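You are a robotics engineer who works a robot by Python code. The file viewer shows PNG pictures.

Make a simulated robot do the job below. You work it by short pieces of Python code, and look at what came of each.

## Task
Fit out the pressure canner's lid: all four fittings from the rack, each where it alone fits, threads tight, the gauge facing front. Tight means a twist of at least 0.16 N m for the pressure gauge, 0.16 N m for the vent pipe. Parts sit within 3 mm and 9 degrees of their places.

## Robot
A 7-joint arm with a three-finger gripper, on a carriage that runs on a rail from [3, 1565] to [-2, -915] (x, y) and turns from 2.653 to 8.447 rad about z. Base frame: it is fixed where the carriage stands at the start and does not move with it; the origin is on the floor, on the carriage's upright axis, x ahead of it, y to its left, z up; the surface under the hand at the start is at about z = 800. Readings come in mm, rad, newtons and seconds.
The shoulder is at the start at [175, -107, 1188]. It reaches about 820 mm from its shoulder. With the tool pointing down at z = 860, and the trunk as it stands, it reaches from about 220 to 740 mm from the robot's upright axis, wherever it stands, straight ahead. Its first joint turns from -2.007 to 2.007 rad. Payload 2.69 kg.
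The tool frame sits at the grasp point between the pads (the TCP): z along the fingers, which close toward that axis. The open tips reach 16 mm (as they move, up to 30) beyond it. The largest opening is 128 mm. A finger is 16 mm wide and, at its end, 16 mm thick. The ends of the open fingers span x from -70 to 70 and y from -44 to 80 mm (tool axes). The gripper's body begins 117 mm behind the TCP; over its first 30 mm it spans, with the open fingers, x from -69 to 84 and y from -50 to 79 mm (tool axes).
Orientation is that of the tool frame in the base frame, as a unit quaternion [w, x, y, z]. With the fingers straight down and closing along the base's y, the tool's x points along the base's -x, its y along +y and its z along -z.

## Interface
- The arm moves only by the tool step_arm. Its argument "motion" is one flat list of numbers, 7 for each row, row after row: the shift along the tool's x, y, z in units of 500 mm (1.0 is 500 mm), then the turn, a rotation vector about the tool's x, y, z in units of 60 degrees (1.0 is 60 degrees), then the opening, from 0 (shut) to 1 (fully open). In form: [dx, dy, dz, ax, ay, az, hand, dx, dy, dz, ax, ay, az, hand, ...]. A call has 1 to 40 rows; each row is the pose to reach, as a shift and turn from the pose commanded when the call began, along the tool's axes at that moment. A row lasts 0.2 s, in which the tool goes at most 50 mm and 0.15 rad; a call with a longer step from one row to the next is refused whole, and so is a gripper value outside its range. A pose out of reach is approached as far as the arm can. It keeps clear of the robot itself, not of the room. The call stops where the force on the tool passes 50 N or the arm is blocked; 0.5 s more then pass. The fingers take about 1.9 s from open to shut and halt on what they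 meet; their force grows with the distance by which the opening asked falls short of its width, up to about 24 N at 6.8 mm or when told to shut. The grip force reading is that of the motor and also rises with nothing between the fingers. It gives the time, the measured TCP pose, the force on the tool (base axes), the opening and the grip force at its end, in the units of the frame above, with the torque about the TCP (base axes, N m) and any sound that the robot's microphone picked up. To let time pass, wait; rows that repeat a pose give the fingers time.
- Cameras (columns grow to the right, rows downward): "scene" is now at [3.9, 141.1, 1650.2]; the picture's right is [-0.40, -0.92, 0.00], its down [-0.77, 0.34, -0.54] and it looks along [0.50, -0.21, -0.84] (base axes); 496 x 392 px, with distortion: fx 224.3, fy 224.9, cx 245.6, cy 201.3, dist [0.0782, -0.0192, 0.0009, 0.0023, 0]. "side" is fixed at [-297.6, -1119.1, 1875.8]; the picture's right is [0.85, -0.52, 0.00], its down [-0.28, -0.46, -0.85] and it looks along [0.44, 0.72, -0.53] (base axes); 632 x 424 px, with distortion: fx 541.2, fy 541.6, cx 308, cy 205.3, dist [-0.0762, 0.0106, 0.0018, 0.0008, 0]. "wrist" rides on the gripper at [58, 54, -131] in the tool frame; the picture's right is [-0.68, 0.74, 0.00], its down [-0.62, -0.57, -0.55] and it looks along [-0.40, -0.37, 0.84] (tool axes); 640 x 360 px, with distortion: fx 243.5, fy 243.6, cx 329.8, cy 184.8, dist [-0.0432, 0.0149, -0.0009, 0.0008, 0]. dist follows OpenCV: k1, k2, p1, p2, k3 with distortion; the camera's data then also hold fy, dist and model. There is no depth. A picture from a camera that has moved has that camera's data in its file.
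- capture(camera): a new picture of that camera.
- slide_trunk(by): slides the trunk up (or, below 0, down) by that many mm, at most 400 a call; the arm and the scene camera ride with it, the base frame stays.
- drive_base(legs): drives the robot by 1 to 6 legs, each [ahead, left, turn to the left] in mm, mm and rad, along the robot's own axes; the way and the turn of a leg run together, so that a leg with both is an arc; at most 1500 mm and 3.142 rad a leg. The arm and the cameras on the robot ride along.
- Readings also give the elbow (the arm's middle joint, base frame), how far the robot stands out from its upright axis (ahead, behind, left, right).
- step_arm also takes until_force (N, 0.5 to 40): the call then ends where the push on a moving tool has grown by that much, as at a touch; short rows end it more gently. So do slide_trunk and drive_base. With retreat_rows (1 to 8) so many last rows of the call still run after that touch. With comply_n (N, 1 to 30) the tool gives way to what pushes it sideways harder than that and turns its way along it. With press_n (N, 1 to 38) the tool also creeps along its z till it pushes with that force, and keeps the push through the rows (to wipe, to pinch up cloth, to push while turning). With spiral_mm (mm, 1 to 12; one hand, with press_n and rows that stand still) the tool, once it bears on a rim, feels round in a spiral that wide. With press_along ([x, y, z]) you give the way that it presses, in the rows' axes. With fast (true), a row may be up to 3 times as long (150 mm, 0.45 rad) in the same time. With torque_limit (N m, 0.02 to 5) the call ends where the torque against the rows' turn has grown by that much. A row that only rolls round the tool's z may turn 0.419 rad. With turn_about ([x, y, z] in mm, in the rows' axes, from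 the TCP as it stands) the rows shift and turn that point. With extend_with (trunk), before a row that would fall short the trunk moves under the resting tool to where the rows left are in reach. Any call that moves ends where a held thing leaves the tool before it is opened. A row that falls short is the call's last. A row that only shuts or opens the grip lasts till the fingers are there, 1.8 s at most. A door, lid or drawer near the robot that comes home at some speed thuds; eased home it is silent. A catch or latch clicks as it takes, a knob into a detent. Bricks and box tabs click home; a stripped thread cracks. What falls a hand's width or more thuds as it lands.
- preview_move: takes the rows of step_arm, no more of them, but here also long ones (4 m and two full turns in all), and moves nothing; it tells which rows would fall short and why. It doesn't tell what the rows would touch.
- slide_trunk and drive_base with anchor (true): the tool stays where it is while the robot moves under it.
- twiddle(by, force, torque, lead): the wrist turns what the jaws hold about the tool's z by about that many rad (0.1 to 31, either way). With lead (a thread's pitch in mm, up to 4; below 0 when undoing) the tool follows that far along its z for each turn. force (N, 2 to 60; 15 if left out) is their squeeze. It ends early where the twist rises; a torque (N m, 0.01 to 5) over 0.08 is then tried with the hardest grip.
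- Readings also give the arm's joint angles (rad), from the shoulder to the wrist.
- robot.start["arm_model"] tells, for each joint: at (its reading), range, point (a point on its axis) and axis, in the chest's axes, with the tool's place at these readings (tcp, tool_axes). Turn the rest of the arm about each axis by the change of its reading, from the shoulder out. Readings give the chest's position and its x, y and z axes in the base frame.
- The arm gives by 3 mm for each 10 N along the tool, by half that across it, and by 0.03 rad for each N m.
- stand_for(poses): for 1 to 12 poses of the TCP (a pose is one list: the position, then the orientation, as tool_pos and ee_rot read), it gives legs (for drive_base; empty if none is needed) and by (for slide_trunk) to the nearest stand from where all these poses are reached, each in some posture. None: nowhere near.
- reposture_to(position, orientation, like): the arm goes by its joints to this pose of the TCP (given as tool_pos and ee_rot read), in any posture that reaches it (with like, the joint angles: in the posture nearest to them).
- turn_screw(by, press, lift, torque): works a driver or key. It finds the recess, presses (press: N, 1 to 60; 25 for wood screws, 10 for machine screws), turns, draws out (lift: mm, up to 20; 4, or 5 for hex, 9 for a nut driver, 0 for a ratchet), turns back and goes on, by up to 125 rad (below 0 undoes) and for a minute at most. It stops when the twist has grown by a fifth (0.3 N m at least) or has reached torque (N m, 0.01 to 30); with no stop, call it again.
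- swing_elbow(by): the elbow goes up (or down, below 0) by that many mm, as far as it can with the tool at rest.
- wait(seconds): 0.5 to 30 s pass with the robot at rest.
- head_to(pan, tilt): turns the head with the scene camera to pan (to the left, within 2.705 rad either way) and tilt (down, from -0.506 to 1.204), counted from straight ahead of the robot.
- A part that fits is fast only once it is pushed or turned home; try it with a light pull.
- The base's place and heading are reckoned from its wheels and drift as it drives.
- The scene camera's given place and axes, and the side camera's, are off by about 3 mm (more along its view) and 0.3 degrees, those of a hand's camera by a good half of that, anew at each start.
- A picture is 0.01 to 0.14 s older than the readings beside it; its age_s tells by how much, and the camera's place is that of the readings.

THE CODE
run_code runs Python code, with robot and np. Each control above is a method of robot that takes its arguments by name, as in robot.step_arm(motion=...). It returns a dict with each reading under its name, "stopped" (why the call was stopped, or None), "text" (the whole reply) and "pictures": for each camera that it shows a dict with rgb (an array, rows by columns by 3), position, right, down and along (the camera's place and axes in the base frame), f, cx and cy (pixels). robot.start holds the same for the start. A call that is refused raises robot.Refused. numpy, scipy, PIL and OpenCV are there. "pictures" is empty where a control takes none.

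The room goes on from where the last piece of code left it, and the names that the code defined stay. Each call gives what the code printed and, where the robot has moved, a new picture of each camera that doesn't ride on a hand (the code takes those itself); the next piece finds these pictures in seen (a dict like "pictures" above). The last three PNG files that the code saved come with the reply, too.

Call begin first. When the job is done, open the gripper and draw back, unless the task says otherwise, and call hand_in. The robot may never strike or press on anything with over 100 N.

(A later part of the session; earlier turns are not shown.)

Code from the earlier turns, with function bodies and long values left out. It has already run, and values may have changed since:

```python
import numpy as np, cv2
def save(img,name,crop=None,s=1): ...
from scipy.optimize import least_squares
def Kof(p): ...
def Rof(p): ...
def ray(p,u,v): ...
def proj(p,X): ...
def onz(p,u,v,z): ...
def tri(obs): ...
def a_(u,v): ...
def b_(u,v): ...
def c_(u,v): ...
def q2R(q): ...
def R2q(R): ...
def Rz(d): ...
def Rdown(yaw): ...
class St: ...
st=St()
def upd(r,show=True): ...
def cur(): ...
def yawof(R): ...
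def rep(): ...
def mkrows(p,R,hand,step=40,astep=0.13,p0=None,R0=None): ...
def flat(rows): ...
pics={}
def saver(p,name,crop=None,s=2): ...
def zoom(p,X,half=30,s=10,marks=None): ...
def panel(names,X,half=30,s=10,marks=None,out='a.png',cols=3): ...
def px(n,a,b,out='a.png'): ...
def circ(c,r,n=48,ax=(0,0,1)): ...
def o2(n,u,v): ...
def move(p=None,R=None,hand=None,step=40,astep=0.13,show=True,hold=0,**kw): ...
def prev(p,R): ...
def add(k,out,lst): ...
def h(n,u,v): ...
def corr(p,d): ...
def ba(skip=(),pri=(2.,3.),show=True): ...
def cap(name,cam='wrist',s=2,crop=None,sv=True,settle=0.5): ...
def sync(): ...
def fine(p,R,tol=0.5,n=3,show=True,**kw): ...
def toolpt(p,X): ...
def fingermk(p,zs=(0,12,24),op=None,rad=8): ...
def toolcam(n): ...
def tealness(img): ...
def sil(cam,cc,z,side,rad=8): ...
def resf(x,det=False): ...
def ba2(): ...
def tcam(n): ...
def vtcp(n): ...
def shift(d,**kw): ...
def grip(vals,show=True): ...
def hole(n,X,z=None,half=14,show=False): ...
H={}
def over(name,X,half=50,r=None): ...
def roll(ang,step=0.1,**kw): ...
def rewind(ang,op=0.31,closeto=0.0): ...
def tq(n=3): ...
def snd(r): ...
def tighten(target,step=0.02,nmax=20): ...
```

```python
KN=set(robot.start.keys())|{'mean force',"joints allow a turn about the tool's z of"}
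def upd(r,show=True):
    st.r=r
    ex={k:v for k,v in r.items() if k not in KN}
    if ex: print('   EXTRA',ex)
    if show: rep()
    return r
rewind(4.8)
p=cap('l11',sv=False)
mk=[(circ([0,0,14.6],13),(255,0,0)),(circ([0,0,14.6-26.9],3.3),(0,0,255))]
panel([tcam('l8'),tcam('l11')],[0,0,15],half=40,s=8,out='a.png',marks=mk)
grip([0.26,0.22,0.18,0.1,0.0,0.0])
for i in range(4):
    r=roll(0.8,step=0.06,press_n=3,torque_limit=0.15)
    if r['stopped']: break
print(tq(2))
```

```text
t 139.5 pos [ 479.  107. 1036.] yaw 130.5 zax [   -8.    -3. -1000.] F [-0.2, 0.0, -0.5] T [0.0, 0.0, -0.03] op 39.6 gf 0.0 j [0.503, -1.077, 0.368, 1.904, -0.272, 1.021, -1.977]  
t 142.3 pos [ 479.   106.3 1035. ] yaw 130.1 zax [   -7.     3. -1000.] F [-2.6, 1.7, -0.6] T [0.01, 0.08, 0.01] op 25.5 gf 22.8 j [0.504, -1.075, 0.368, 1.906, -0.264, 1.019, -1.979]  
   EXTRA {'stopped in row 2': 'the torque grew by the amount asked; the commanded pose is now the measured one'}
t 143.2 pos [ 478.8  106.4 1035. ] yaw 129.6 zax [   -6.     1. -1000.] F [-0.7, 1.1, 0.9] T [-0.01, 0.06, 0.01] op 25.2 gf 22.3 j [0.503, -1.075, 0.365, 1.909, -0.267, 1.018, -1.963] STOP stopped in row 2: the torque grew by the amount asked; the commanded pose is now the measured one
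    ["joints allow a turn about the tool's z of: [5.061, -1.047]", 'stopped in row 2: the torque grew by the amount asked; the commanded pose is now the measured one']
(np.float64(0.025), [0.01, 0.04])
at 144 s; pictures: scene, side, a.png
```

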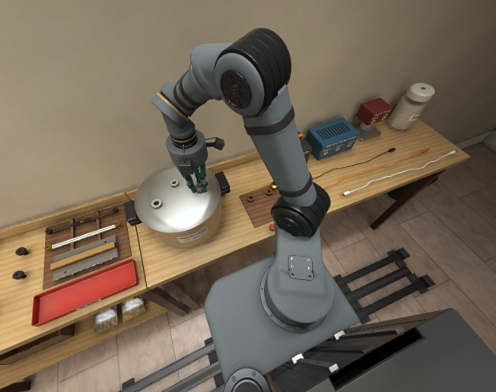

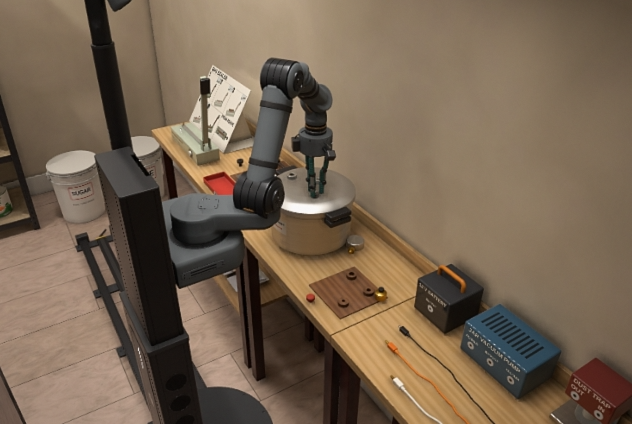

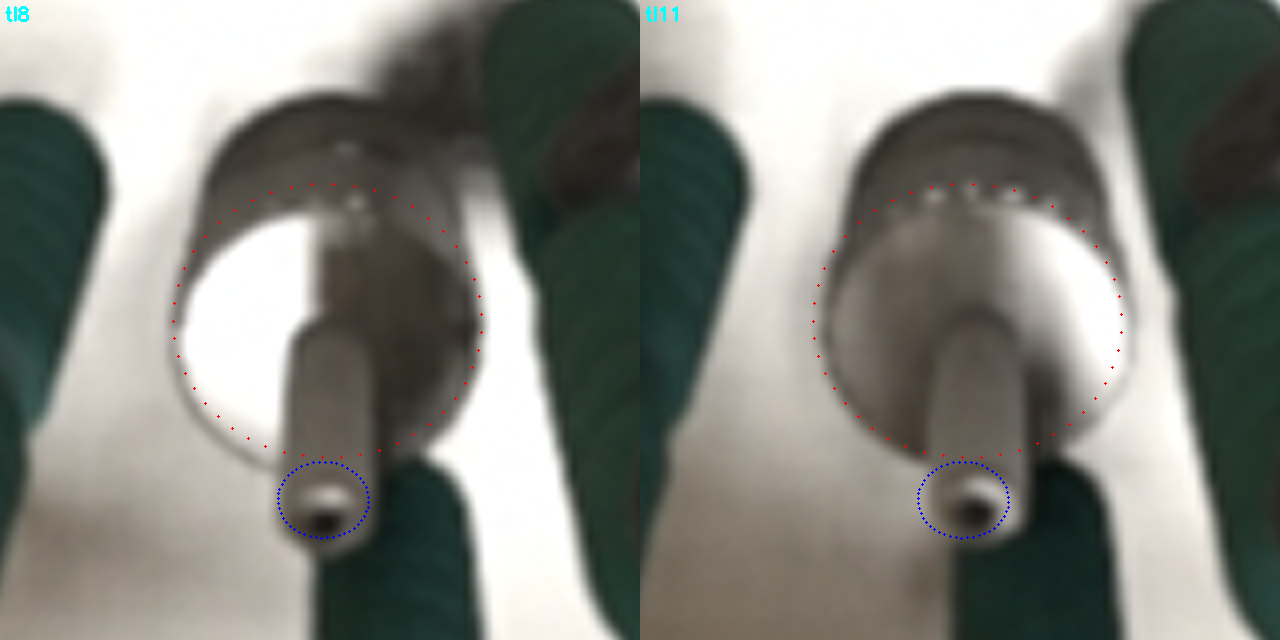

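```python
grip([0.29,0.29])
sync();move([478.5,107,1037.3],Rdown(yawof(cur()[1])))
grip([0.26,0.22,0.18,0.1,0.0,0.0])
print(tq(2))
for lim in (0.15,0.19,0.23):
    y0=yawof(cur()[1])
    r=roll(0.3,step=0.03,torque_limit=lim)
    print('lim',lim,'turned',y0-yawof(cur()[1]),tq(2))
    if not r['stopped']: break
```

```text
t 144.9 pos [ 478.7  106.4 1035. ] yaw 129.6 zax [   -6.     1. -1000.] F [0.9, 0.2, -0.4] T [-0.01, 0.04, -0.02] op 36.5 gf 0.2 j [0.503, -1.075, 0.365, 1.909, -0.267, 1.018, -1.963]  
t 145.5 pos [ 476.7  107.5 1037.7] yaw 129.6 zax [    5.    -3. -1000.] F [-0.1, 0.0, 0.2] T [0.0, 0.01, 0.03] op 36.5 gf 0.0 j [0.501, -1.08, 0.356, 1.915, -0.278, 1.016, -1.951]  
   err [-1.8  0.5  0.4] [-3. -5.  0.]
t 147.0 pos [ 477.   107.5 1037.4] yaw 129.7 zax [    5.    -3. -1000.] F [-0.4, -0.3, -0.4] T [-0.02, 0.05, 0.01] op 25.4 gf 22.6 j [0.499, -1.08, 0.356, 1.915, -0.278, 1.016, -1.951]  
(np.float64(0.015), [0.0, 0.03])
t 150.3 pos [ 477.   107.6 1037.4] yaw 112.4 zax [    5.    -3. -1000.] F [-2.3, -2.6, -0.3] T [-0.08, 0.03, 0.04] op 25.4 gf 22.5 j [0.483, -1.061, 0.351, 1.923, -0.278, 1.012, -1.653]  
    ["joints allow a turn about the tool's z of: [4.712, -1.222]"]
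lim 0.15 turned 17.260111049494185 (np.float64(0.0), [0.03, -0.03])
at 151 s; pictures: scene, side
```

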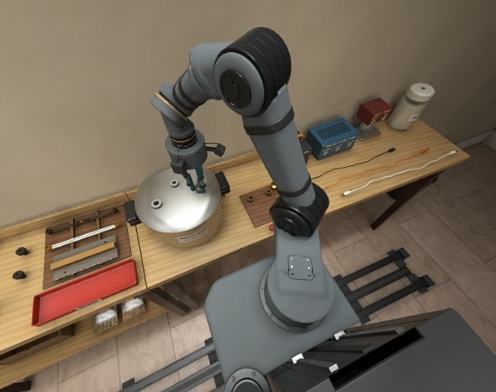

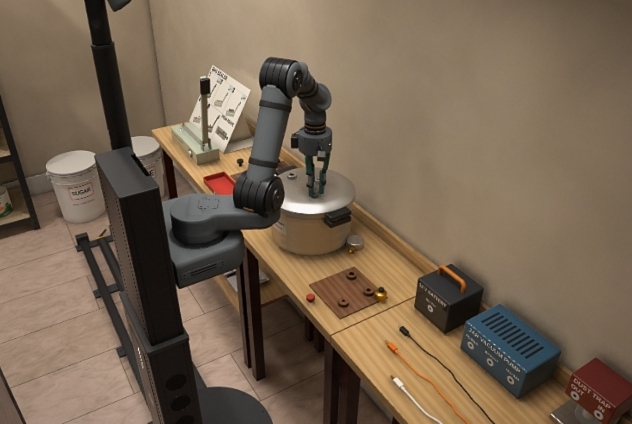

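```python
for i in range(5):
    r=roll(0.85,step=0.06,torque_limit=0.12)
    if r['stopped']: break
print(tq(2))
```

```text
t 154.6 pos [ 476.9  107.6 1037.2] yaw 63.9 zax [   -1.    -3. -1000.] F [-0.3, -0.7, 0.6] T [0.01, 0.0, 0.03] op 25.4 gf 21.8 j [0.433, -0.997, 0.333, 1.955, -0.272, 1.0, -0.815]  
    ["joints allow a turn about the tool's z of: [3.84, -2.094]"]
t 157.9 pos [ 477.4  106.7 1036.8] yaw 15.1 zax [    2.    -2. -1000.] F [0.8, 0.2, 0.1] T [-0.03, -0.01, -0.01] op 25.4 gf 22.1 j [0.374, -0.92, 0.309, 1.993, -0.262, 0.979, 0.023]  
    ["joints allow a turn about the tool's z of: [3.142, -2.967]"]
t 161.2 pos [ 477.6  106.7 1036.6] yaw -33.5 zax [    0.     0. -1000.] F [0.3, 0.5, 0.1] T [-0.04, 0.02, 0.05] op 25.4 gf 22.3 j [0.347, -0.885, 0.3, 2.005, -0.262, 0.976, 0.864]  
    ["joints allow a turn about the tool's z of: [2.269, -3.84]"]
t 164.9 pos [ 477.7  106.7 1036.4] yaw -82.1 zax [   -3.    -3. -1000.] F [-1.7, 0.3, -2.4] T [-0.03, -0.05, 0.02] op 25.4 gf 22.4 j [0.267, -0.775, 0.274, 2.047, -0.255, 0.96, 1.686]  
    ["joints allow a turn about the tool's z of: [1.396, -4.712]"]
t 168.2 pos [ 477.7  106.6 1036.3] yaw -130.7 zax [    3.    -1. -1000.] F [1.0, -1.8, 0.0] T [-0.1, 0.04, 0.05] op 25.4 gf 22.2 j [0.168, -0.637, 0.241, 2.098, -0.25, 0.935, 2.506]  
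    ["joints allow a turn about the tool's z of: [0.524, -5.585]"]
(np.float64(0.005), [0.02, -0.01])
at 169 s; pictures: scene, side
```

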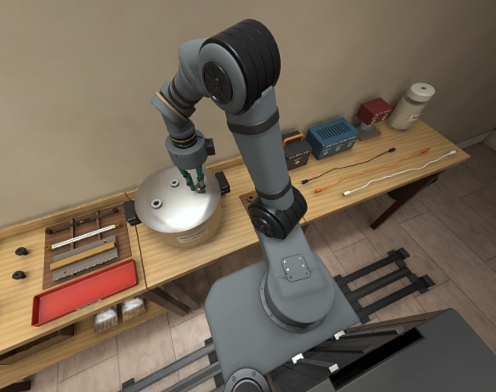

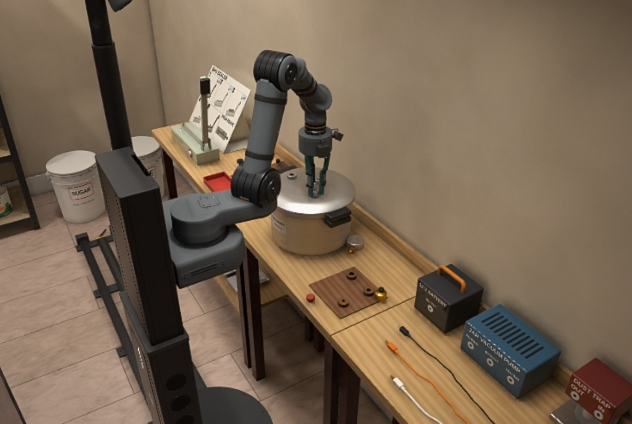

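```python
rewind(4.6)
shift([0,0,2.2])
p=cap('l12',sv=False)
panel([tcam('l11'),tcam('l12')],[0,0,15],half=40,s=8,out='a.png',marks=mk)
grip([0.26,0.22,0.18,0.1,0.0,0.0])
for i in range(5):
    r=roll(0.85,step=0.06,torque_limit=0.12)
    if r['stopped']: break
print(tq(2))
```

```text
t 173.9 pos [ 477.9  107.8 1038.3] yaw 132.7 zax [    3.     3. -1000.] F [-0.3, 0.8, 0.6] T [-0.01, -0.02, -0.03] op 39.5 gf 0.1 j [0.457, -1.023, 0.339, 1.941, -0.267, 1.002, -2.019]  
t 174.4 pos [ 478.   105.9 1039.6] yaw 132.5 zax [    4.     5. -1000.] F [-0.3, 0.3, 0.0] T [-0.01, -0.01, 0.01] op 39.5 gf 0.0 j [0.456, -1.021, 0.333, 1.939, -0.269, 1.011, -2.016]  
   err [ 0.3 -0.7  1.1] [ 6. -2. -7.]
t 177.1 pos [ 477.7  105.5 1040. ] yaw 132.4 zax [    3.     3. -1000.] F [0.4, -0.3, 0.6] T [0.02, 0.01, 0.03] op 25.6 gf 22.7 j [0.456, -1.021, 0.332, 1.941, -0.271, 1.012, -2.014]  
t 180.5 pos [ 477.8  105.5 1039.8] yaw 83.5 zax [    1.     1. -1000.] F [-3.0, 0.7, -1.0] T [-0.02, -0.01, 0.03] op 25.6 gf 22.6 j [0.475, -1.047, 0.346, 1.925, -0.274, 1.018, -1.157]  
    ["joints allow a turn about the tool's z of: [4.363, -1.745]"]
t 183.7 pos [ 477.7  105.5 1039.6] yaw 35.3 zax [    1.    -2. -1000.] F [-1.7, -1.5, -0.5] T [-0.02, 0.0, 0.05] op 25.6 gf 22.6 j [0.421, -0.981, 0.325, 1.958, -0.271, 1.004, -0.321]  
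    ["joints allow a turn about the tool's z of: [3.491, -2.618]"]
t 186.9 pos [ 477.6  105.6 1039.4] yaw -13.6 zax [   -2.    -2. -1000.] F [-0.6, -1.5, 0.4] T [0.0, -0.03, 0.01] op 25.6 gf 22.8 j [0.356, -0.897, 0.302, 1.995, -0.267, 0.988, 0.517]  
    ["joints allow a turn about the tool's z of: [2.618, -3.491]"]
t 190.1 pos [ 477.7  105.6 1039.2] yaw -61.8 zax [   -3.    -1. -1000.] F [-2.8, -2.0, 0.3] T [-0.18, 0.1, 0.02] op 25.6 gf 22.8 j [0.279, -0.791, 0.278, 2.037, -0.257, 0.969, 1.337]  
    ["joints allow a turn about the tool's z of: [1.745, -4.363]"]
   EXTRA {'stopped in row 6': 'the torque grew by the amount asked; the commanded pose is now the measured one'}
t 191.9 pos [ 477.6  105.7 1039.1] yaw -78.9 zax [    0.    -3. -1000.] F [-1.4, 0.2, -0.3] T [0.0, 0.04, -0.11] op 25.6 gf 23.0 j [0.305, -0.831, 0.286, 2.023, -0.264, 0.976, 1.646] STOP stopped in row 6: the torque grew by the amount asked; the commanded pose is now the measured one
    ["joints allow a turn about the tool's z of: [1.396, -4.538]", 'stopped in row 6: the torque grew by the amount asked; the commanded pose is now the measured one']
(np.float64(-0.045), [-0.05, -0.04])
at 193 s; pictures: scene, side, a.png
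```

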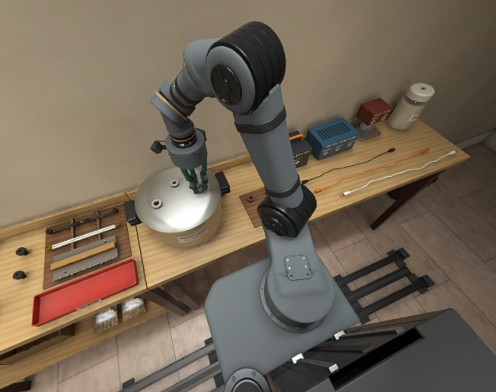

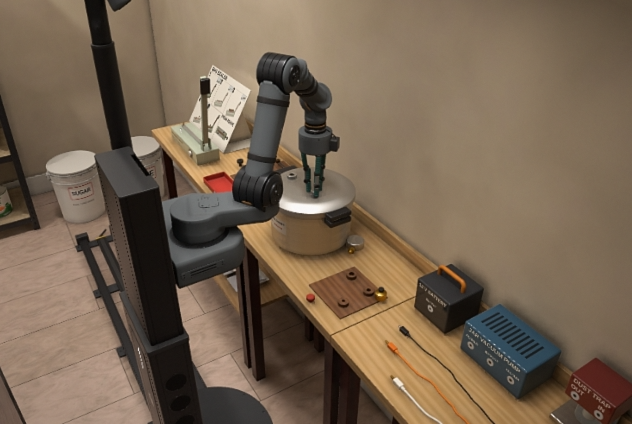

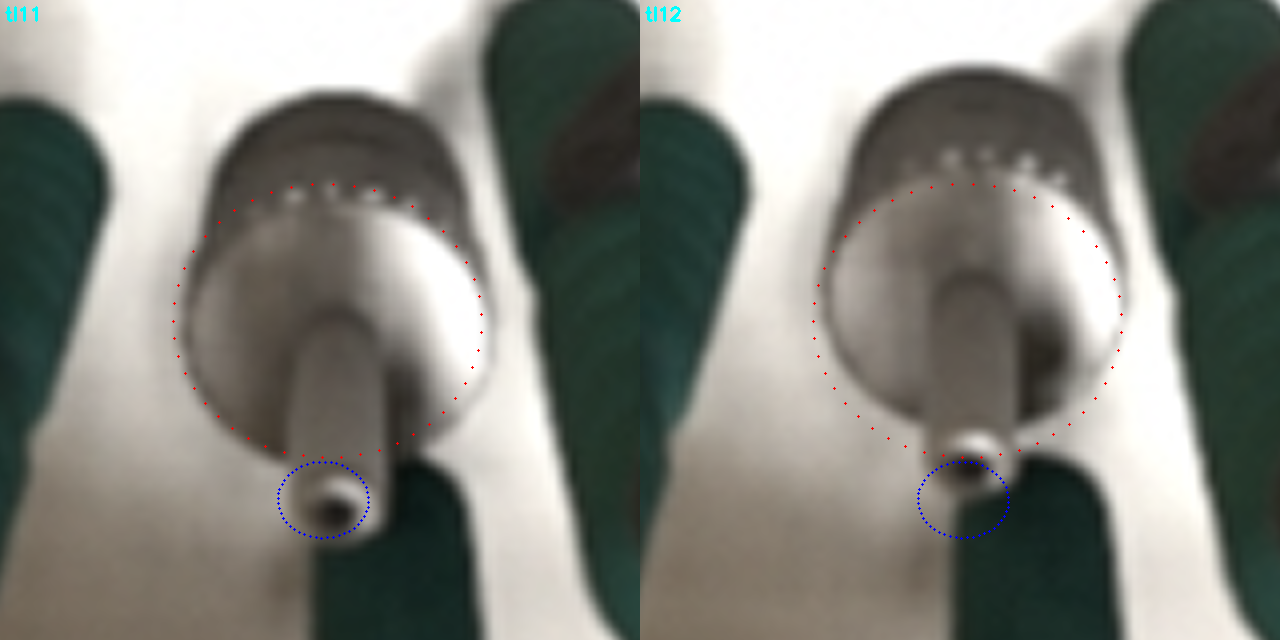

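```python
def tighten(target,step=0.02,nmax=20):
    for i in range(nmax):
        r=move(st.cmd[0],st.cmd[1]@Rz(np.degrees(step)),show=False);t0=r['wrist_torque'][2]
        t,T=tq(2);print(i,'yaw %.1f cmd %.1f'%(yawof(cur()[1]),yawof(st.cmd[1])),'j7',st.r['joint angles'][6],'T0',t0,'T %.3f'%t,T,st.r['mean force'],snd(r))
        if t>=target or t0>=target+0.06 or r['stopped']: break
sync()
tighten(0.22,0.012,12)
```

```text
0 yaw -79.1 cmd -79.6 j7 1.649 T0 0.15 T 0.165 [0.16, 0.17] [-0.4, -0.59, -0.51] []
1 yaw -79.9 cmd -80.3 j7 1.663 T0 0.18 T 0.165 [0.17, 0.16] [0.11, -0.11, 0.09] []
2 yaw -80.7 cmd -80.9 j7 1.674 T0 0.15 T 0.135 [0.16, 0.11] [-2.09, 1.02, -0.3] []
3 yaw -81.1 cmd -81.6 j7 1.679 T0 0.16 T 0.180 [0.2, 0.16] [-2.36, 0.75, 0.0] []
4 yaw -81.6 cmd -82.3 j7 1.689 T0 0.22 T 0.165 [0.16, 0.17] [-2.24, 0.95, 0.1] []
5 yaw -82.6 cmd -83.0 j7 1.703 T0 0.19 T 0.150 [0.18, 0.12] [-0.54, 0.05, -0.07] []
6 yaw -83.1 cmd -83.7 j7 1.716 T0 0.19 T 0.190 [0.22, 0.16] [0.43, -0.09, 0.44] []
7 yaw -83.8 cmd -84.4 j7 1.726 T0 0.22 T 0.175 [0.17, 0.18] [0.45, -0.11, 0.3] []
8 yaw -84.5 cmd -85.1 j7 1.737 T0 0.23 T 0.215 [0.22, 0.21] [0.34, -0.06, -0.15] []
9 yaw -85.1 cmd -85.8 j7 1.745 T0 0.2 T 0.195 [0.2, 0.19] [0.24, -0.25, -0.18] []
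10 yaw -85.7 cmd -86.4 j7 1.756 T0 0.2 T 0.165 [0.16, 0.17] [0.26, -0.02, 0.12] []
11 yaw -86.8 cmd -87.1 j7 1.782 T0 0.2 T 0.205 [0.22, 0.19] [0.31, -0.57, 0.53] []
at 209 s; pictures: scene, side
```

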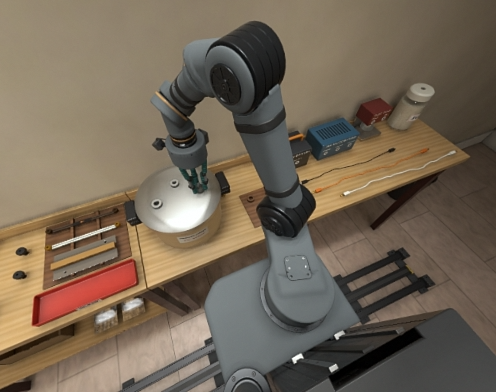

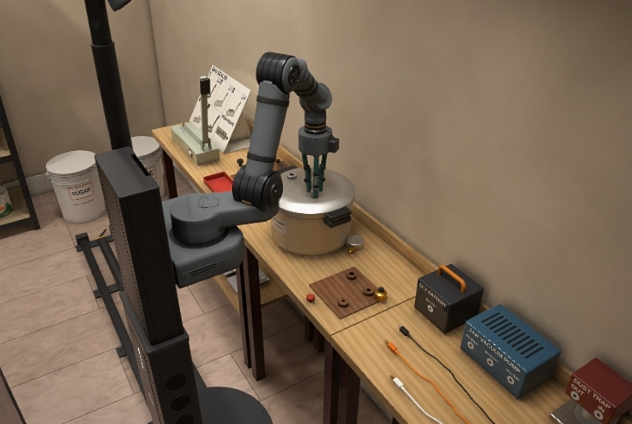

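```python
tighten(0.245,0.02,8)
```

```text
0 yaw -87.9 cmd -88.3 j7 1.798 T0 0.27 T 0.185 [0.19, 0.18] [0.11, -0.6, 0.13] []
1 yaw -89.0 cmd -89.4 j7 1.815 T0 0.29 T 0.270 [0.27, 0.27] [0.08, -0.3, 0.33] []
at 212 s; pictures: scene, side
```

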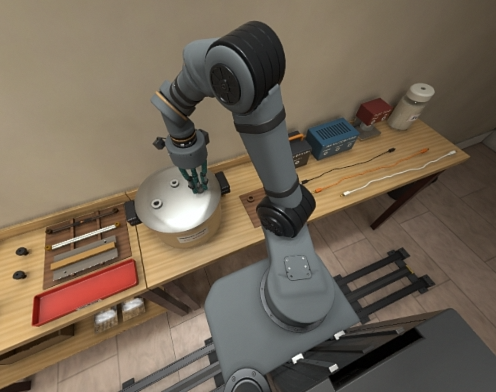

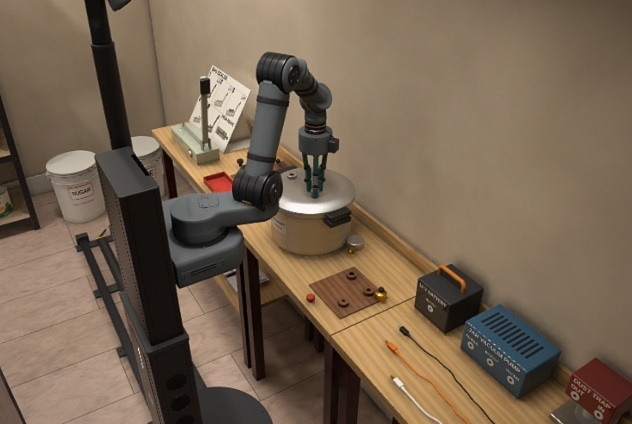

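```python
grip([0.25,0.33,0.36])
shift([0,0,75],step=15)
cap('l13',sv=False)
move([470,110,1115],Rdown(-10))
cap('l14',sv=False)
panel(['l13','l14'],[478,106,1025],half=35,s=8,out='a.png')
move([400,-110,1110],Rdown(-10))
move([328,-113,900],Rdown(-10),hand=0.4)
cap('p1');rep()
```

```text
t 213.0 pos [ 477.6  105.5 1039.1] yaw -89.4 zax [   -1.    -1. -1000.] F [-1.0, -0.2, -0.2] T [-0.01, 0.02, -0.03] op 45.8 gf 0.5 j [0.29, -0.806, 0.281, 2.033, -0.26, 0.97, 1.822]  
t 214.5 pos [ 479.5  108.2 1114.8] yaw -89.4 zax [   -1.    -1. -1000.] F [0.2, -0.4, 1.1] T [-0.01, 0.02, 0.03] op 45.8 gf 0.2 j [0.25, -0.754, 0.154, 1.859, -0.377, 1.335, 1.689]  
   err [1.9 2.5 0.7] [1. 2. 1.]
t 217.5 pos [ 470.9  111.6 1115.4] yaw -9.9 zax [    2.    -4. -1000.] F [-0.5, 0.6, 0.4] T [-0.02, 0.02, -0.03] op 45.8 gf 0.0 j [0.337, -0.899, 0.171, 1.834, -0.382, 1.34, 0.36]  
   err [0.9 1.6 0.4] [-4. -2.  2.]
t 219.6 pos [ 402.  -107.3 1110.8] yaw -10.1 zax [    2.    -0. -1000.] F [0.1, -0.1, 0.7] T [0.0, -0.04, 0.01] op 45.8 gf 0.0 j [0.812, -0.838, -0.084, 2.162, -0.344, 1.244, -0.141]  
   err [2.  2.7 0.8] [-0. -2. -2.]
t 221.2 pos [ 329.  -113.   900.3] yaw -10.1 zax [   -0.    -2. -1000.] F [-0.5, -1.0, -0.2] T [0.03, 0.02, -0.01] op 51.4 gf 0.1 j [1.234, -1.396, 0.543, 2.574, -0.049, 0.03, 0.374]  
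   err [1.  0.  0.3] [-2.  0. -2.]
t 221.7 pos [ 328.7 -113.   900.5] yaw -10.1 zax [    0.     0. -1000.] F [-1.3, -0.4, 0.7] T [0.0, 0.01, 0.02] op 51.4 gf 0.1 j [1.23, -1.393, 0.541, 2.578, -0.038, 0.026, 0.363]
at 222 s; pictures: scene, side, a.png, p1.png
```

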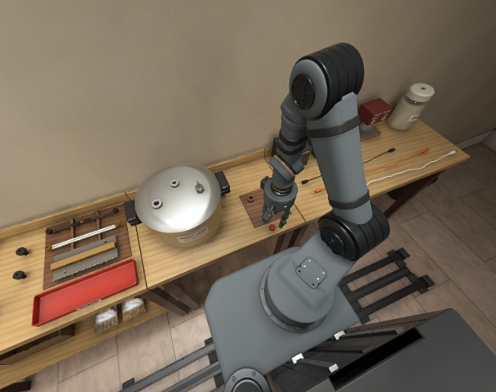

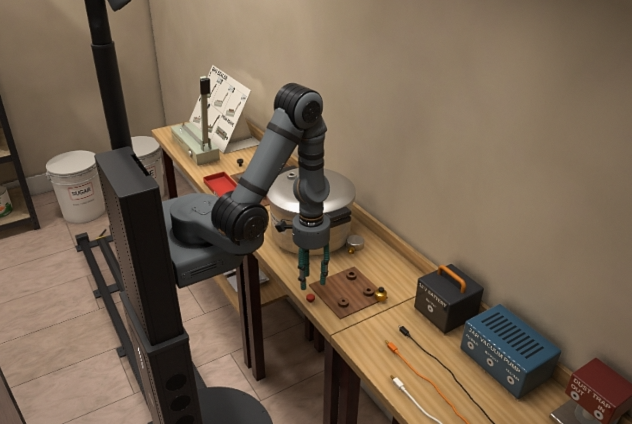

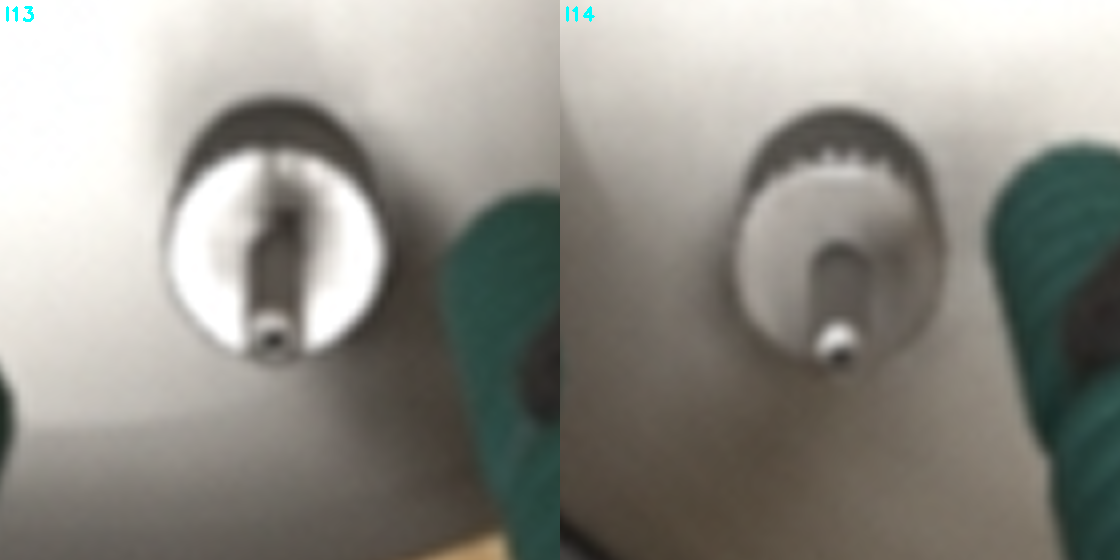

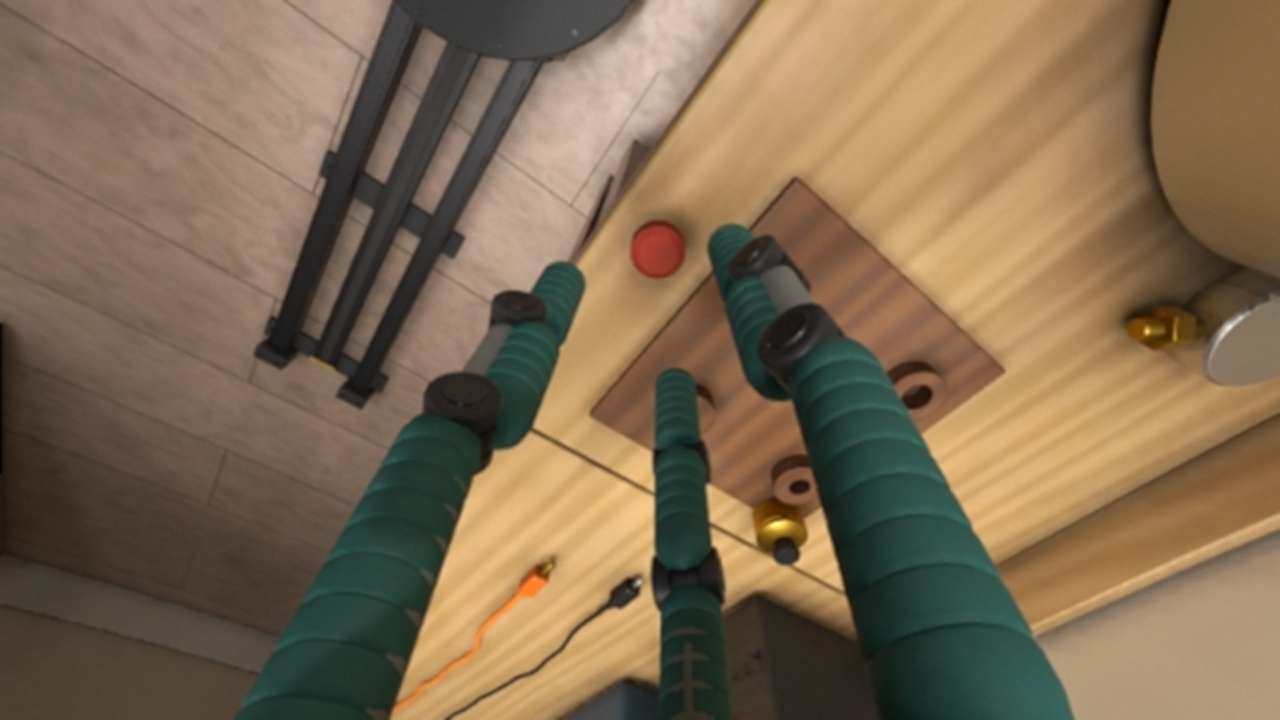

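```python
move([335,-200,900],Rdown(60))
move([330,-235,865],Rdown(105))
cap('p2',sv=False);rep()
move([330,-113,890],Rdown(100))
cap('p3',sv=False);rep()
panel(['p1','p2','p3','w2'],[328,-113,812],half=25,s=10,cols=2,out='a.png')
```

```text
t 224.3 pos [ 335.8 -197.3  900.8] yaw 60.2 zax [   -4.    -9. -1000.] F [-0.8, 0.1, 0.0] T [0.01, -0.03, 0.02] op 51.4 gf 0.0 j [1.134, -0.888, 0.539, 2.581, -0.4, 0.03, -0.911]  
   err [0.8 2.7 0.8] [-9.  4.  3.]
t 226.2 pos [ 331.4 -232.4  865.8] yaw 105.0 zax [   -5.     4. -1000.] F [0.5, 0.0, 0.0] T [0.02, 0.01, 0.0] op 51.4 gf 0.0 j [1.316, -0.976, 0.712, 2.44, -0.393, -0.007, -1.777]  
   err [1.4 2.6 0.8] [ 4.  5. -1.]
t 226.7 pos [ 331.5 -232.4  866.1] yaw 104.9 zax [   -5.     4. -1000.] F [0.2, 0.1, 0.3] T [0.01, 0.01, -0.01] op 51.4 gf 0.0 j [1.319, -0.981, 0.71, 2.438, -0.391, -0.005, -1.775]  
t 228.1 pos [ 331.1 -112.2  892.4] yaw 100.0 zax [    0.    -3. -1000.] F [-1.4, -1.1, -0.2] T [0.04, -0.02, 0.02] op 51.4 gf 0.0 j [1.304, -1.482, 0.586, 2.517, -0.143, 0.045, -1.447]  
   err [1.1 0.8 2.4] [-3. -0. -0.]
t 228.6 pos [ 330.9 -112.   892.1] yaw 100.1 zax [    0.    -3. -1000.] F [0.0, -0.3, -0.9] T [0.03, 0.0, 0.04] op 51.4 gf 0.1 j [1.297, -1.473, 0.586, 2.522, -0.136, 0.038, -1.452]
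at 229 s; pictures: scene, side, a.png
```

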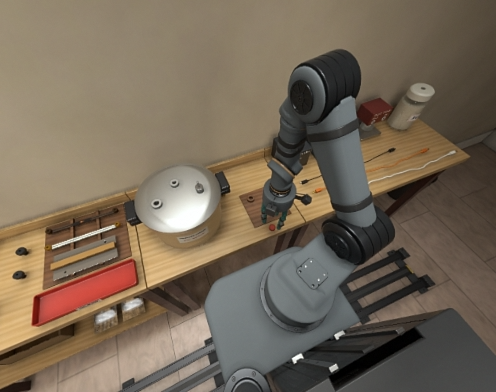

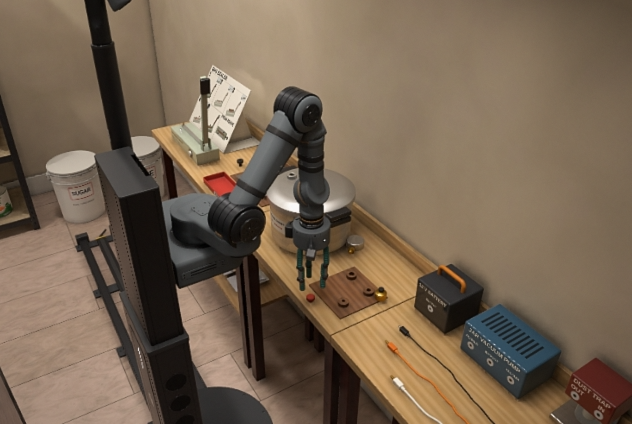

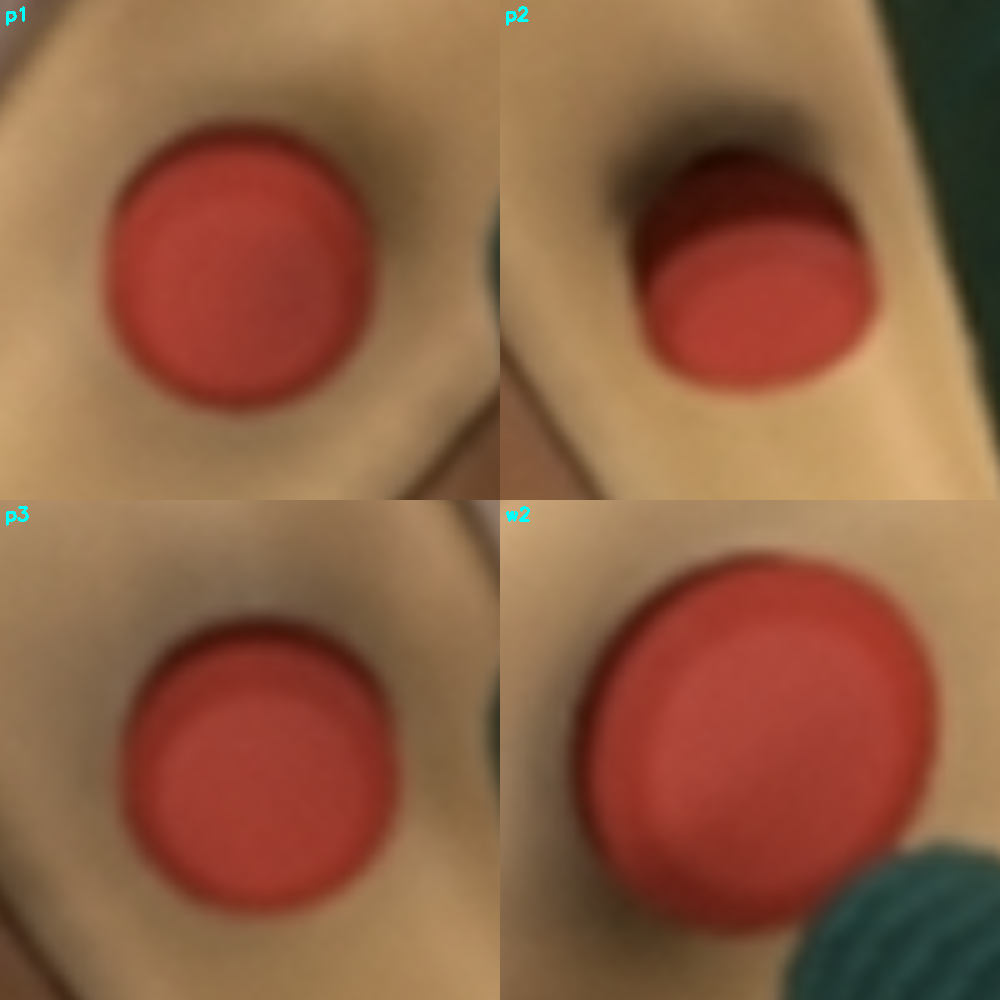

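```python
pt,e=tri([px('p1',241,273),px('p2',762,303),px('p3',260,779),px('w2',765,745)]);print(pt,e)
mk=[(circ(pt,12.5),(0,255,0)),(circ(pt-[0,0,7],12.5),(0,255,255)),(circ([*pt[:2],801],8.3),(255,255,0))]
panel(['p1','p2','p3','d0'],[328,-113,812],half=25,s=10,cols=2,out='a.png',marks=mk)
```

```text
[ 327.47 -112.87  818.26] [0.62 1.4  0.45 1.26]
at 229 s; pictures: a.png
```

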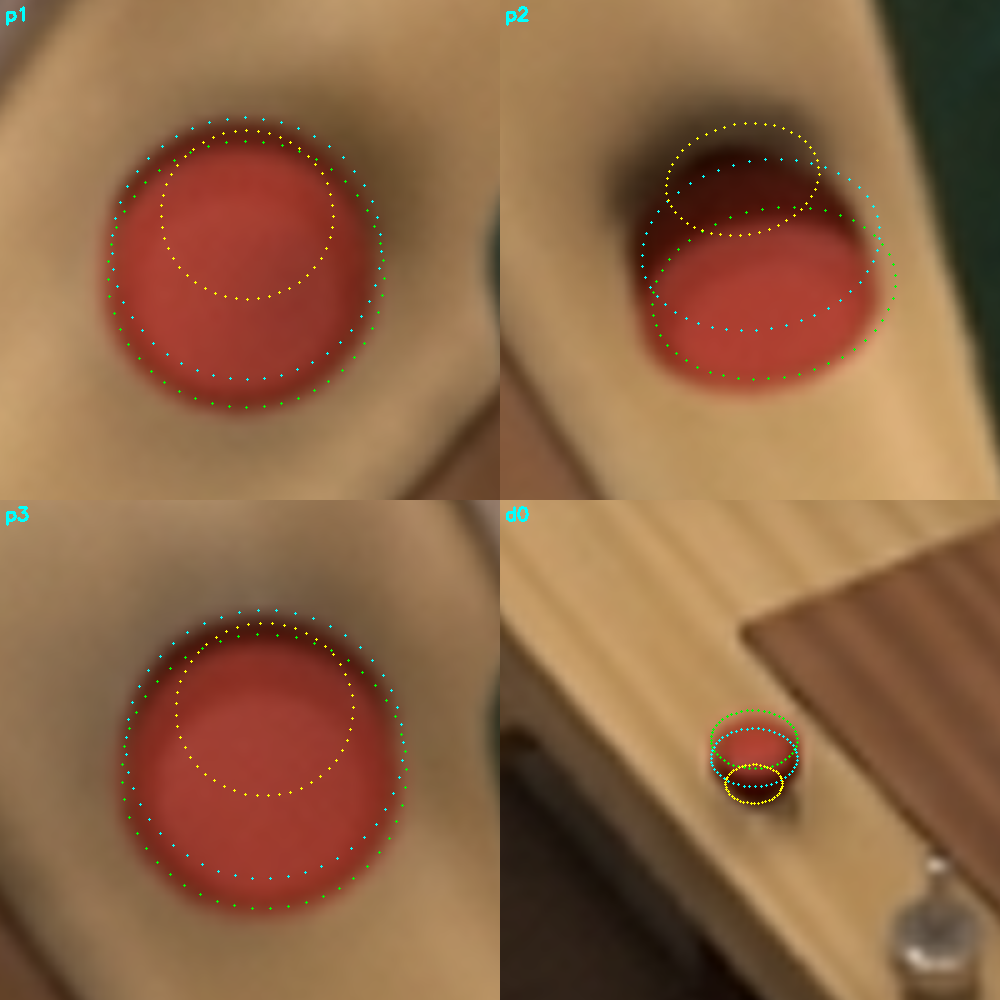

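```python
def redc(n,z,guess):
    p=pics[n];f=p['rgb'].astype(float);g=(f[...,0]-1.6*f[...,1])
    u,v=proj(p,guess)[0]
    m=(g>15).astype(np.uint8);k,lab=cv2.connectedComponents(m);m=(lab==lab[int(v),int(u)]).astype(np.uint8)
    m8=cv2.resize(cv2.GaussianBlur(m.astype(np.float32),(0,0),.7),None,fx=4,fy=4,interpolation=cv2.INTER_LINEAR)>.5
    cn=max(cv2.findContours(m8.astype(np.uint8),cv2.RETR_EXTERNAL,cv2.CHAIN_APPROX_NONE)[0],key=len)[::6,0]
    W=np.array([onz(p,(a+.5)/4-.5,(b+.5)/4-.5,z)[:2] for a,b in cn])
    s=least_squares(lambda x:np.linalg.norm(W-x[:2],axis=1)-x[2],np.r_[W.mean(0),12],loss='cauchy',f_scale=.5)
    return np.r_[s.x[:2],z],s.x[2]
C,rr=redc('p3',815.5,pt);pv,Rv=vtcp('p3');print(C,rr,pv)
move(st.cmd[0]+np.r_[(C-pv)[:2],-30],Rdown(60),hand=0.33,step=10)
p=cap('p4',sv=False);pv,Rv=vtcp('p4');C,rr=redc('p4',815.5,pt);print(C,rr,pv)
shift(np.r_[(C-pv)[:2],838.5-pv[2]],step=4)
p=cap('p5',sv=False);rep();pv,Rv=vtcp('p5');C,rr=redc('p5',815.5,pt);print(C,rr,pv)
mk=[(circ([*pv[:2],818.3],12.3),(0,255,0)),(circ([*pv[:2],811.5],12.3),(0,255,255))]
panel(['p5'],pt,half=50,s=7,marks=mk)
```

```text
[ 328.22 -112.44  815.5 ] 12.993342895955964 [ 330.25 -112.68  892.37]
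t 230.4 pos [ 327.9 -111.4  860.4] yaw 60.2 zax [    2.    -3. -1000.] F [0.7, -0.3, -0.4] T [0.02, 0.01, 0.0] op 42.7 gf 0.0 j [1.401, -1.58, 0.73, 2.442, 0.138, -0.035, -0.991]  
   err [-0.08  1.36  0.4 ] [-3. -2.  3.]
[ 327.82 -113.37  815.5 ] 13.194439230275012 [ 328.66 -113.4   859.28]
t 232.4 pos [ 327.  -112.3  839.8] yaw 60.2 zax [    1.    -6. -1000.] F [0.6, 0.7, -0.6] T [0.0, -0.01, -0.03] op 42.7 gf 0.1 j [1.464, -1.644, 0.819, 2.381, 0.091, -0.068, -0.929]  
   err [-0.14  0.43  0.58] [-6. -1.  3.]
t 232.9 pos [ 327.  -112.4  839.9] yaw 60.2 zax [    1.    -6. -1000.] F [0.0, 0.0, 0.5] T [0.0, -0.03, -0.03] op 42.7 gf 0.1 j [1.466, -1.644, 0.819, 2.381, 0.089, -0.068, -0.927]  
[ 327.81 -113.8   815.5 ] 13.606763301860989 [ 327.48 -113.93  839.83]
at 233 s; pictures: scene, side, a.png
```

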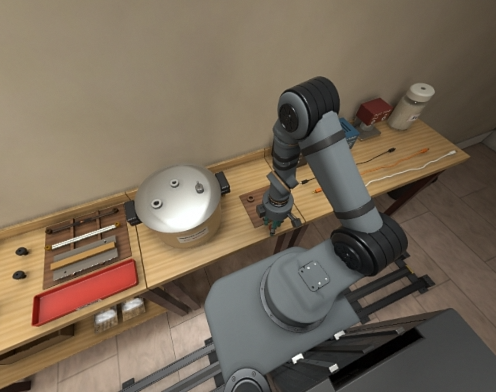

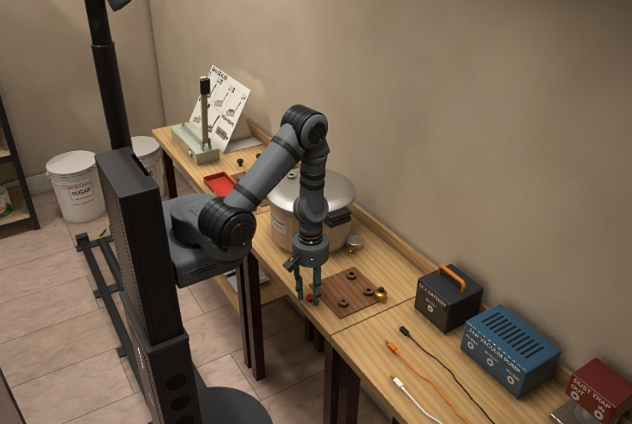

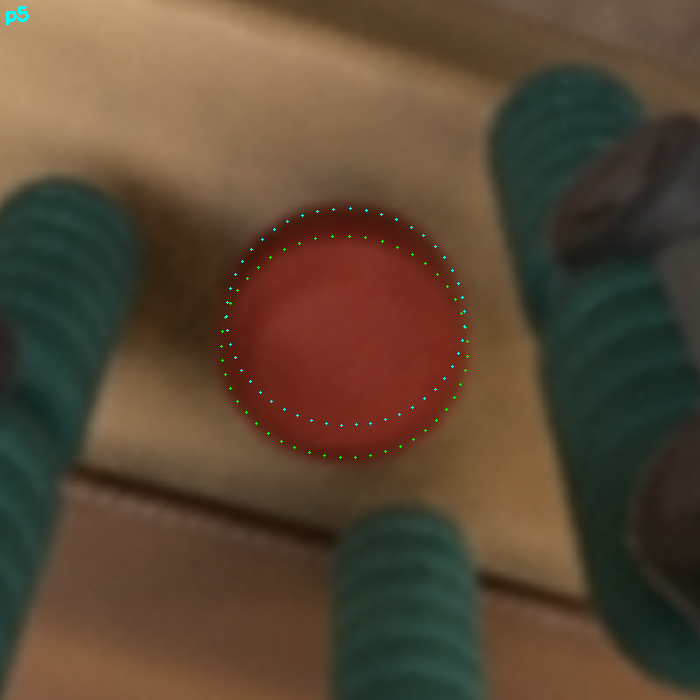

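```python
shift([0,0,-1.5])
grip([0.28,0.25,0.22,0.19,0.16,0.13,0.1,0.1])
zg=cur()[0][2]
cap('p6',sv=False)
shift([0,0,40],step=8)
cap('p7',sv=False);rep()
mk=[(circ([0,0,20],12.3),(0,255,0)),(circ([0,0,27],12.3),(0,255,255))]
panel([tcam('p6'),tcam('p7')],[0,0,20],half=35,s=8,out='b.png',marks=mk)
move([360,-130,1000],Rdown(60))
move([400,-80,1120],Rdown(60))
move([460,230,1120],Rdown(60))
move([477.8,250,1082],Rdown(60),step=15)
e=over('p8',H['plug']);rep()
```

```text
t 233.4 pos [ 327.3 -111.   839.3] yaw 60.2 zax [    0.    -4. -1000.] F [-0.3, -0.6, -0.6] T [-0.03, -0.02, -0.02] op 42.7 gf 0.1 j [1.47, -1.648, 0.827, 2.377, 0.086, -0.072, -0.922]  
   err [0.16 1.73 1.58] [-4. -0.  3.]
t 235.8 pos [ 327.4 -111.   839.3] yaw 60.2 zax [    1.    -6. -1000.] F [-0.6, -0.5, 0.0] T [-0.04, -0.03, 0.01] op 25.1 gf 23.2 j [1.47, -1.648, 0.827, 2.377, 0.086, -0.072, -0.922]  
t 237.7 pos [ 327.6 -112.5  879.2] yaw 60.2 zax [    2.    -3. -1000.] F [-0.2, -0.2, -0.6] T [0.05, -0.03, 0.0] op 25.1 gf 23.3 j [1.306, -1.484, 0.642, 2.524, 0.157, -0.028, -1.018]  
   err [0.46 0.23 1.48] [-3. -2.  3.]
t 238.2 pos [ 327.4 -112.6  878.8] yaw 60.2 zax [    1.    -6. -1000.] F [0.4, 0.1, -0.1] T [0.03, 0.0, 0.0] op 25.1 gf 23.3 j [1.304, -1.482, 0.644, 2.525, 0.161, -0.031, -1.016]  
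t 239.5 pos [ 361.4 -128.   999.5] yaw 60.1 zax [   -1.    -3. -1000.] F [0.2, -0.4, -0.2] T [-0.05, 0.02, 0.0] op 25.1 gf 23.4 j [1.316, -1.412, 0.243, 2.309, -0.183, 0.684, -1.124]  
   err [ 1.4  2.  -0.5] [-3.  1.  2.]
t 240.7 pos [ 401.2  -76.9 1119.9] yaw 60.2 zax [   -1.    -3. -1000.] F [0.9, -0.1, 0.1] T [0.0, -0.01, 0.02] op 25.1 gf 23.2 j [1.084, -1.314, 0.051, 1.965, -0.379, 1.33, -1.192]  
   err [ 1.2  3.1 -0.1] [-3.  1.  3.]
t 243.2 pos [ 458.   231.2 1118.9] yaw 60.2 zax [   -2.    -1. -1000.] F [0.4, 0.5, -0.1] T [0.02, 0.0, 0.02] op 25.1 gf 23.3 j [0.408, -1.267, 0.445, 1.396, -0.456, 1.55, -0.646]  
   err [-2.   1.2 -1.1] [-1.  2.  3.]
t 245.0 pos [ 478.3  250.4 1083. ] yaw 60.2 zax [   -2.    -1. -1000.] F [0.2, -0.2, 0.3] T [-0.02, 0.01, 0.0] op 24.8 gf 23.5 j [0.384, -1.234, 0.56, 1.36, -0.419, 1.45, -0.618]  
   err [0.5 0.4 1. ] [-1.  2.  3.]
vtcp [ 479.2   249.77 1081.04] tilt [-0. -1.] hole [ 479.03  250.   1008.41] 8.600838101194185 0.06630229494948825 hole-tcp [-0.17  0.23]
t 245.5 pos [ 478.3  250.4 1082.9] yaw 60.2 zax [   -2.    -1. -1000.] F [-0.8, 0.3, 0.1] T [0.03, 0.0, 0.01] op 24.8 gf 23.3 j [0.384, -1.232, 0.56, 1.36, -0.419, 1.452, -0.618]
at 246 s; pictures: scene, side, b.png, a.png
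```

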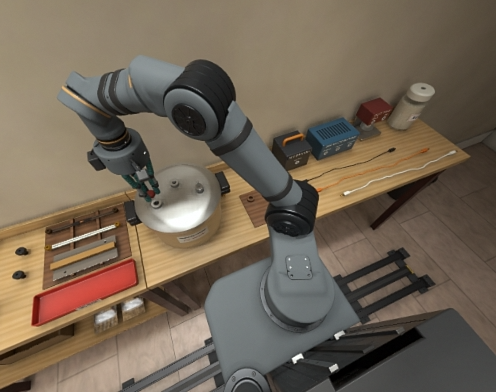

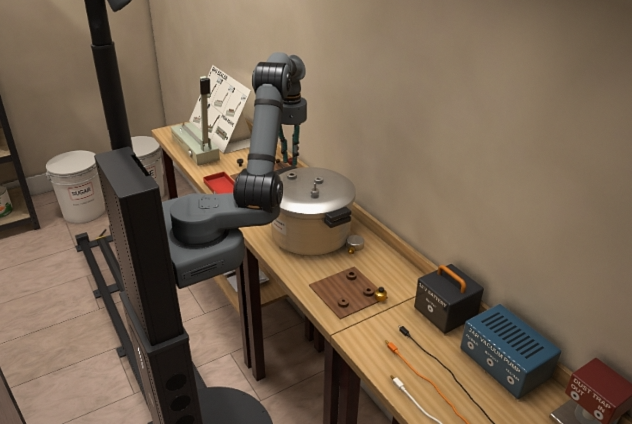

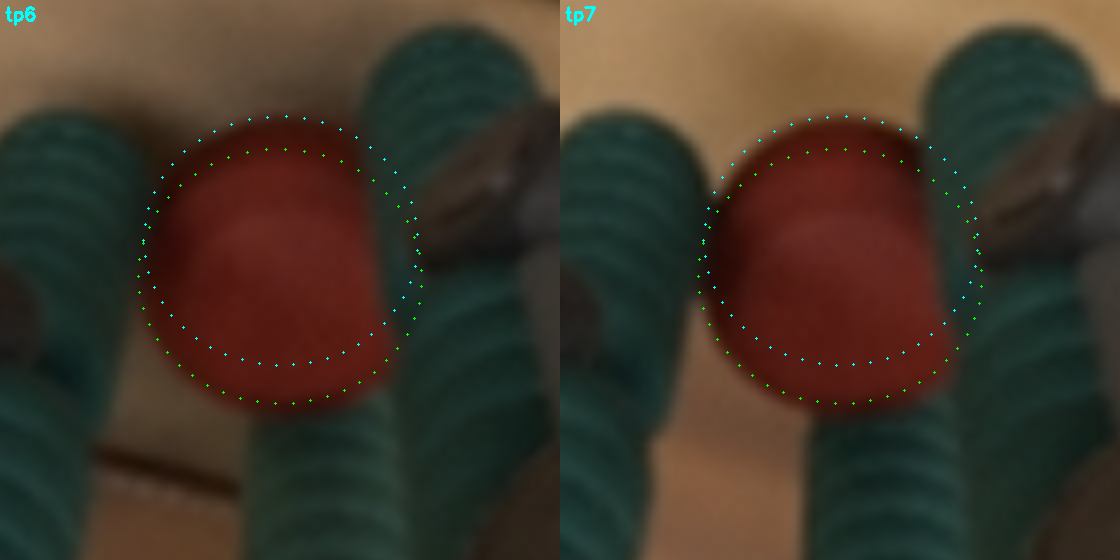

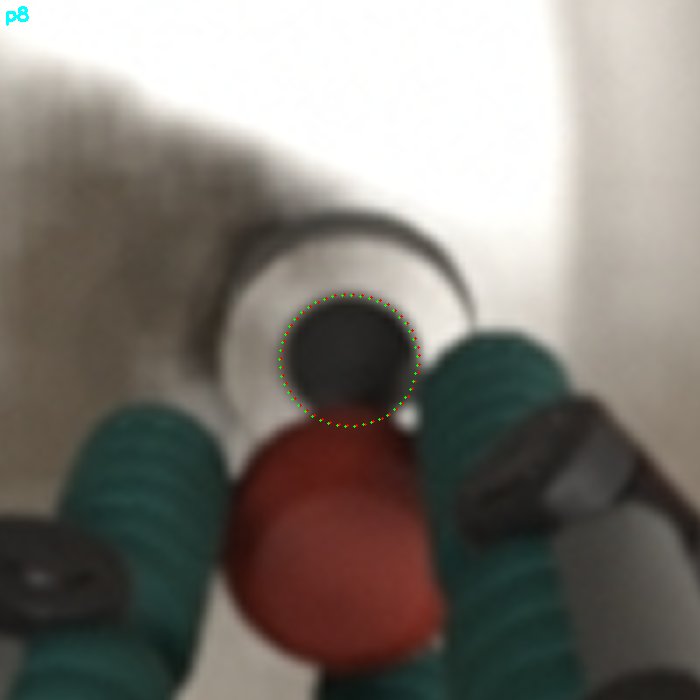

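```python
shift([e[0],e[1],-28],step=7)
r=shift([0,0,-22],step=1.5,until_force=4)
p=cap('p9',sv=False);rep();pv,Rv=vtcp('p9');print(pv)
C=hole('p8',H['plug'])[0]
panel(['p8'],H['plug'],half=35,s=8,marks=[(circ(C,16.3),(255,0,0)),(circ(C-[0,0,10],16.3),(0,255,0))],out='b.png')
mk=[(circ([*pv[:2],1008.4],16.3),(255,0,0)),(circ([*pv[:2],998.4],16.3),(0,255,0))]
panel(['p9'],H['plug'],half=40,s=10,marks=mk)
```

```text
t 246.9 pos [ 477.4  252.5 1053.1] yaw 60.2 zax [   -3.    -2. -1000.] F [0.8, 0.6, -1.2] T [0.05, 0.0, 0.02] op 24.8 gf 23.4 j [0.414, -1.269, 0.606, 1.398, -0.38, 1.344, -0.572]  
   err [-0.23  2.27 -0.9 ] [-2.  3.  3.]
   EXTRA {'stopped in row 10': "the force on the tool changed by as much as was asked; the commanded pose now lies on the row's line, as far along as the tool got"}
t 249.4 pos [ 478.5  251.  1042.7] yaw 60.0 zax [   -2.    -1. -1000.] F [1.3, -0.8, 0.3] T [0.03, -0.06, -0.01] op 24.8 gf 23.4 j [0.428, -1.281, 0.623, 1.415, -0.365, 1.302, -0.559] STOP stopped in row 10: the force on the tool changed by as much as was asked; the commanded pose now lies on the row's line, as far along as the tool got
t 250.0 pos [ 478.5  251.1 1042.7] yaw 60.0 zax [   -2.    -1. -1000.] F [0.5, -0.6, -0.7] T [0.04, -0.03, 0.02] op 24.8 gf 23.0 j [0.428, -1.281, 0.623, 1.415, -0.365, 1.302, -0.559]  
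[ 478.36  250.51 1041.32]
at 250 s; pictures: scene, side, b.png, a.png
```

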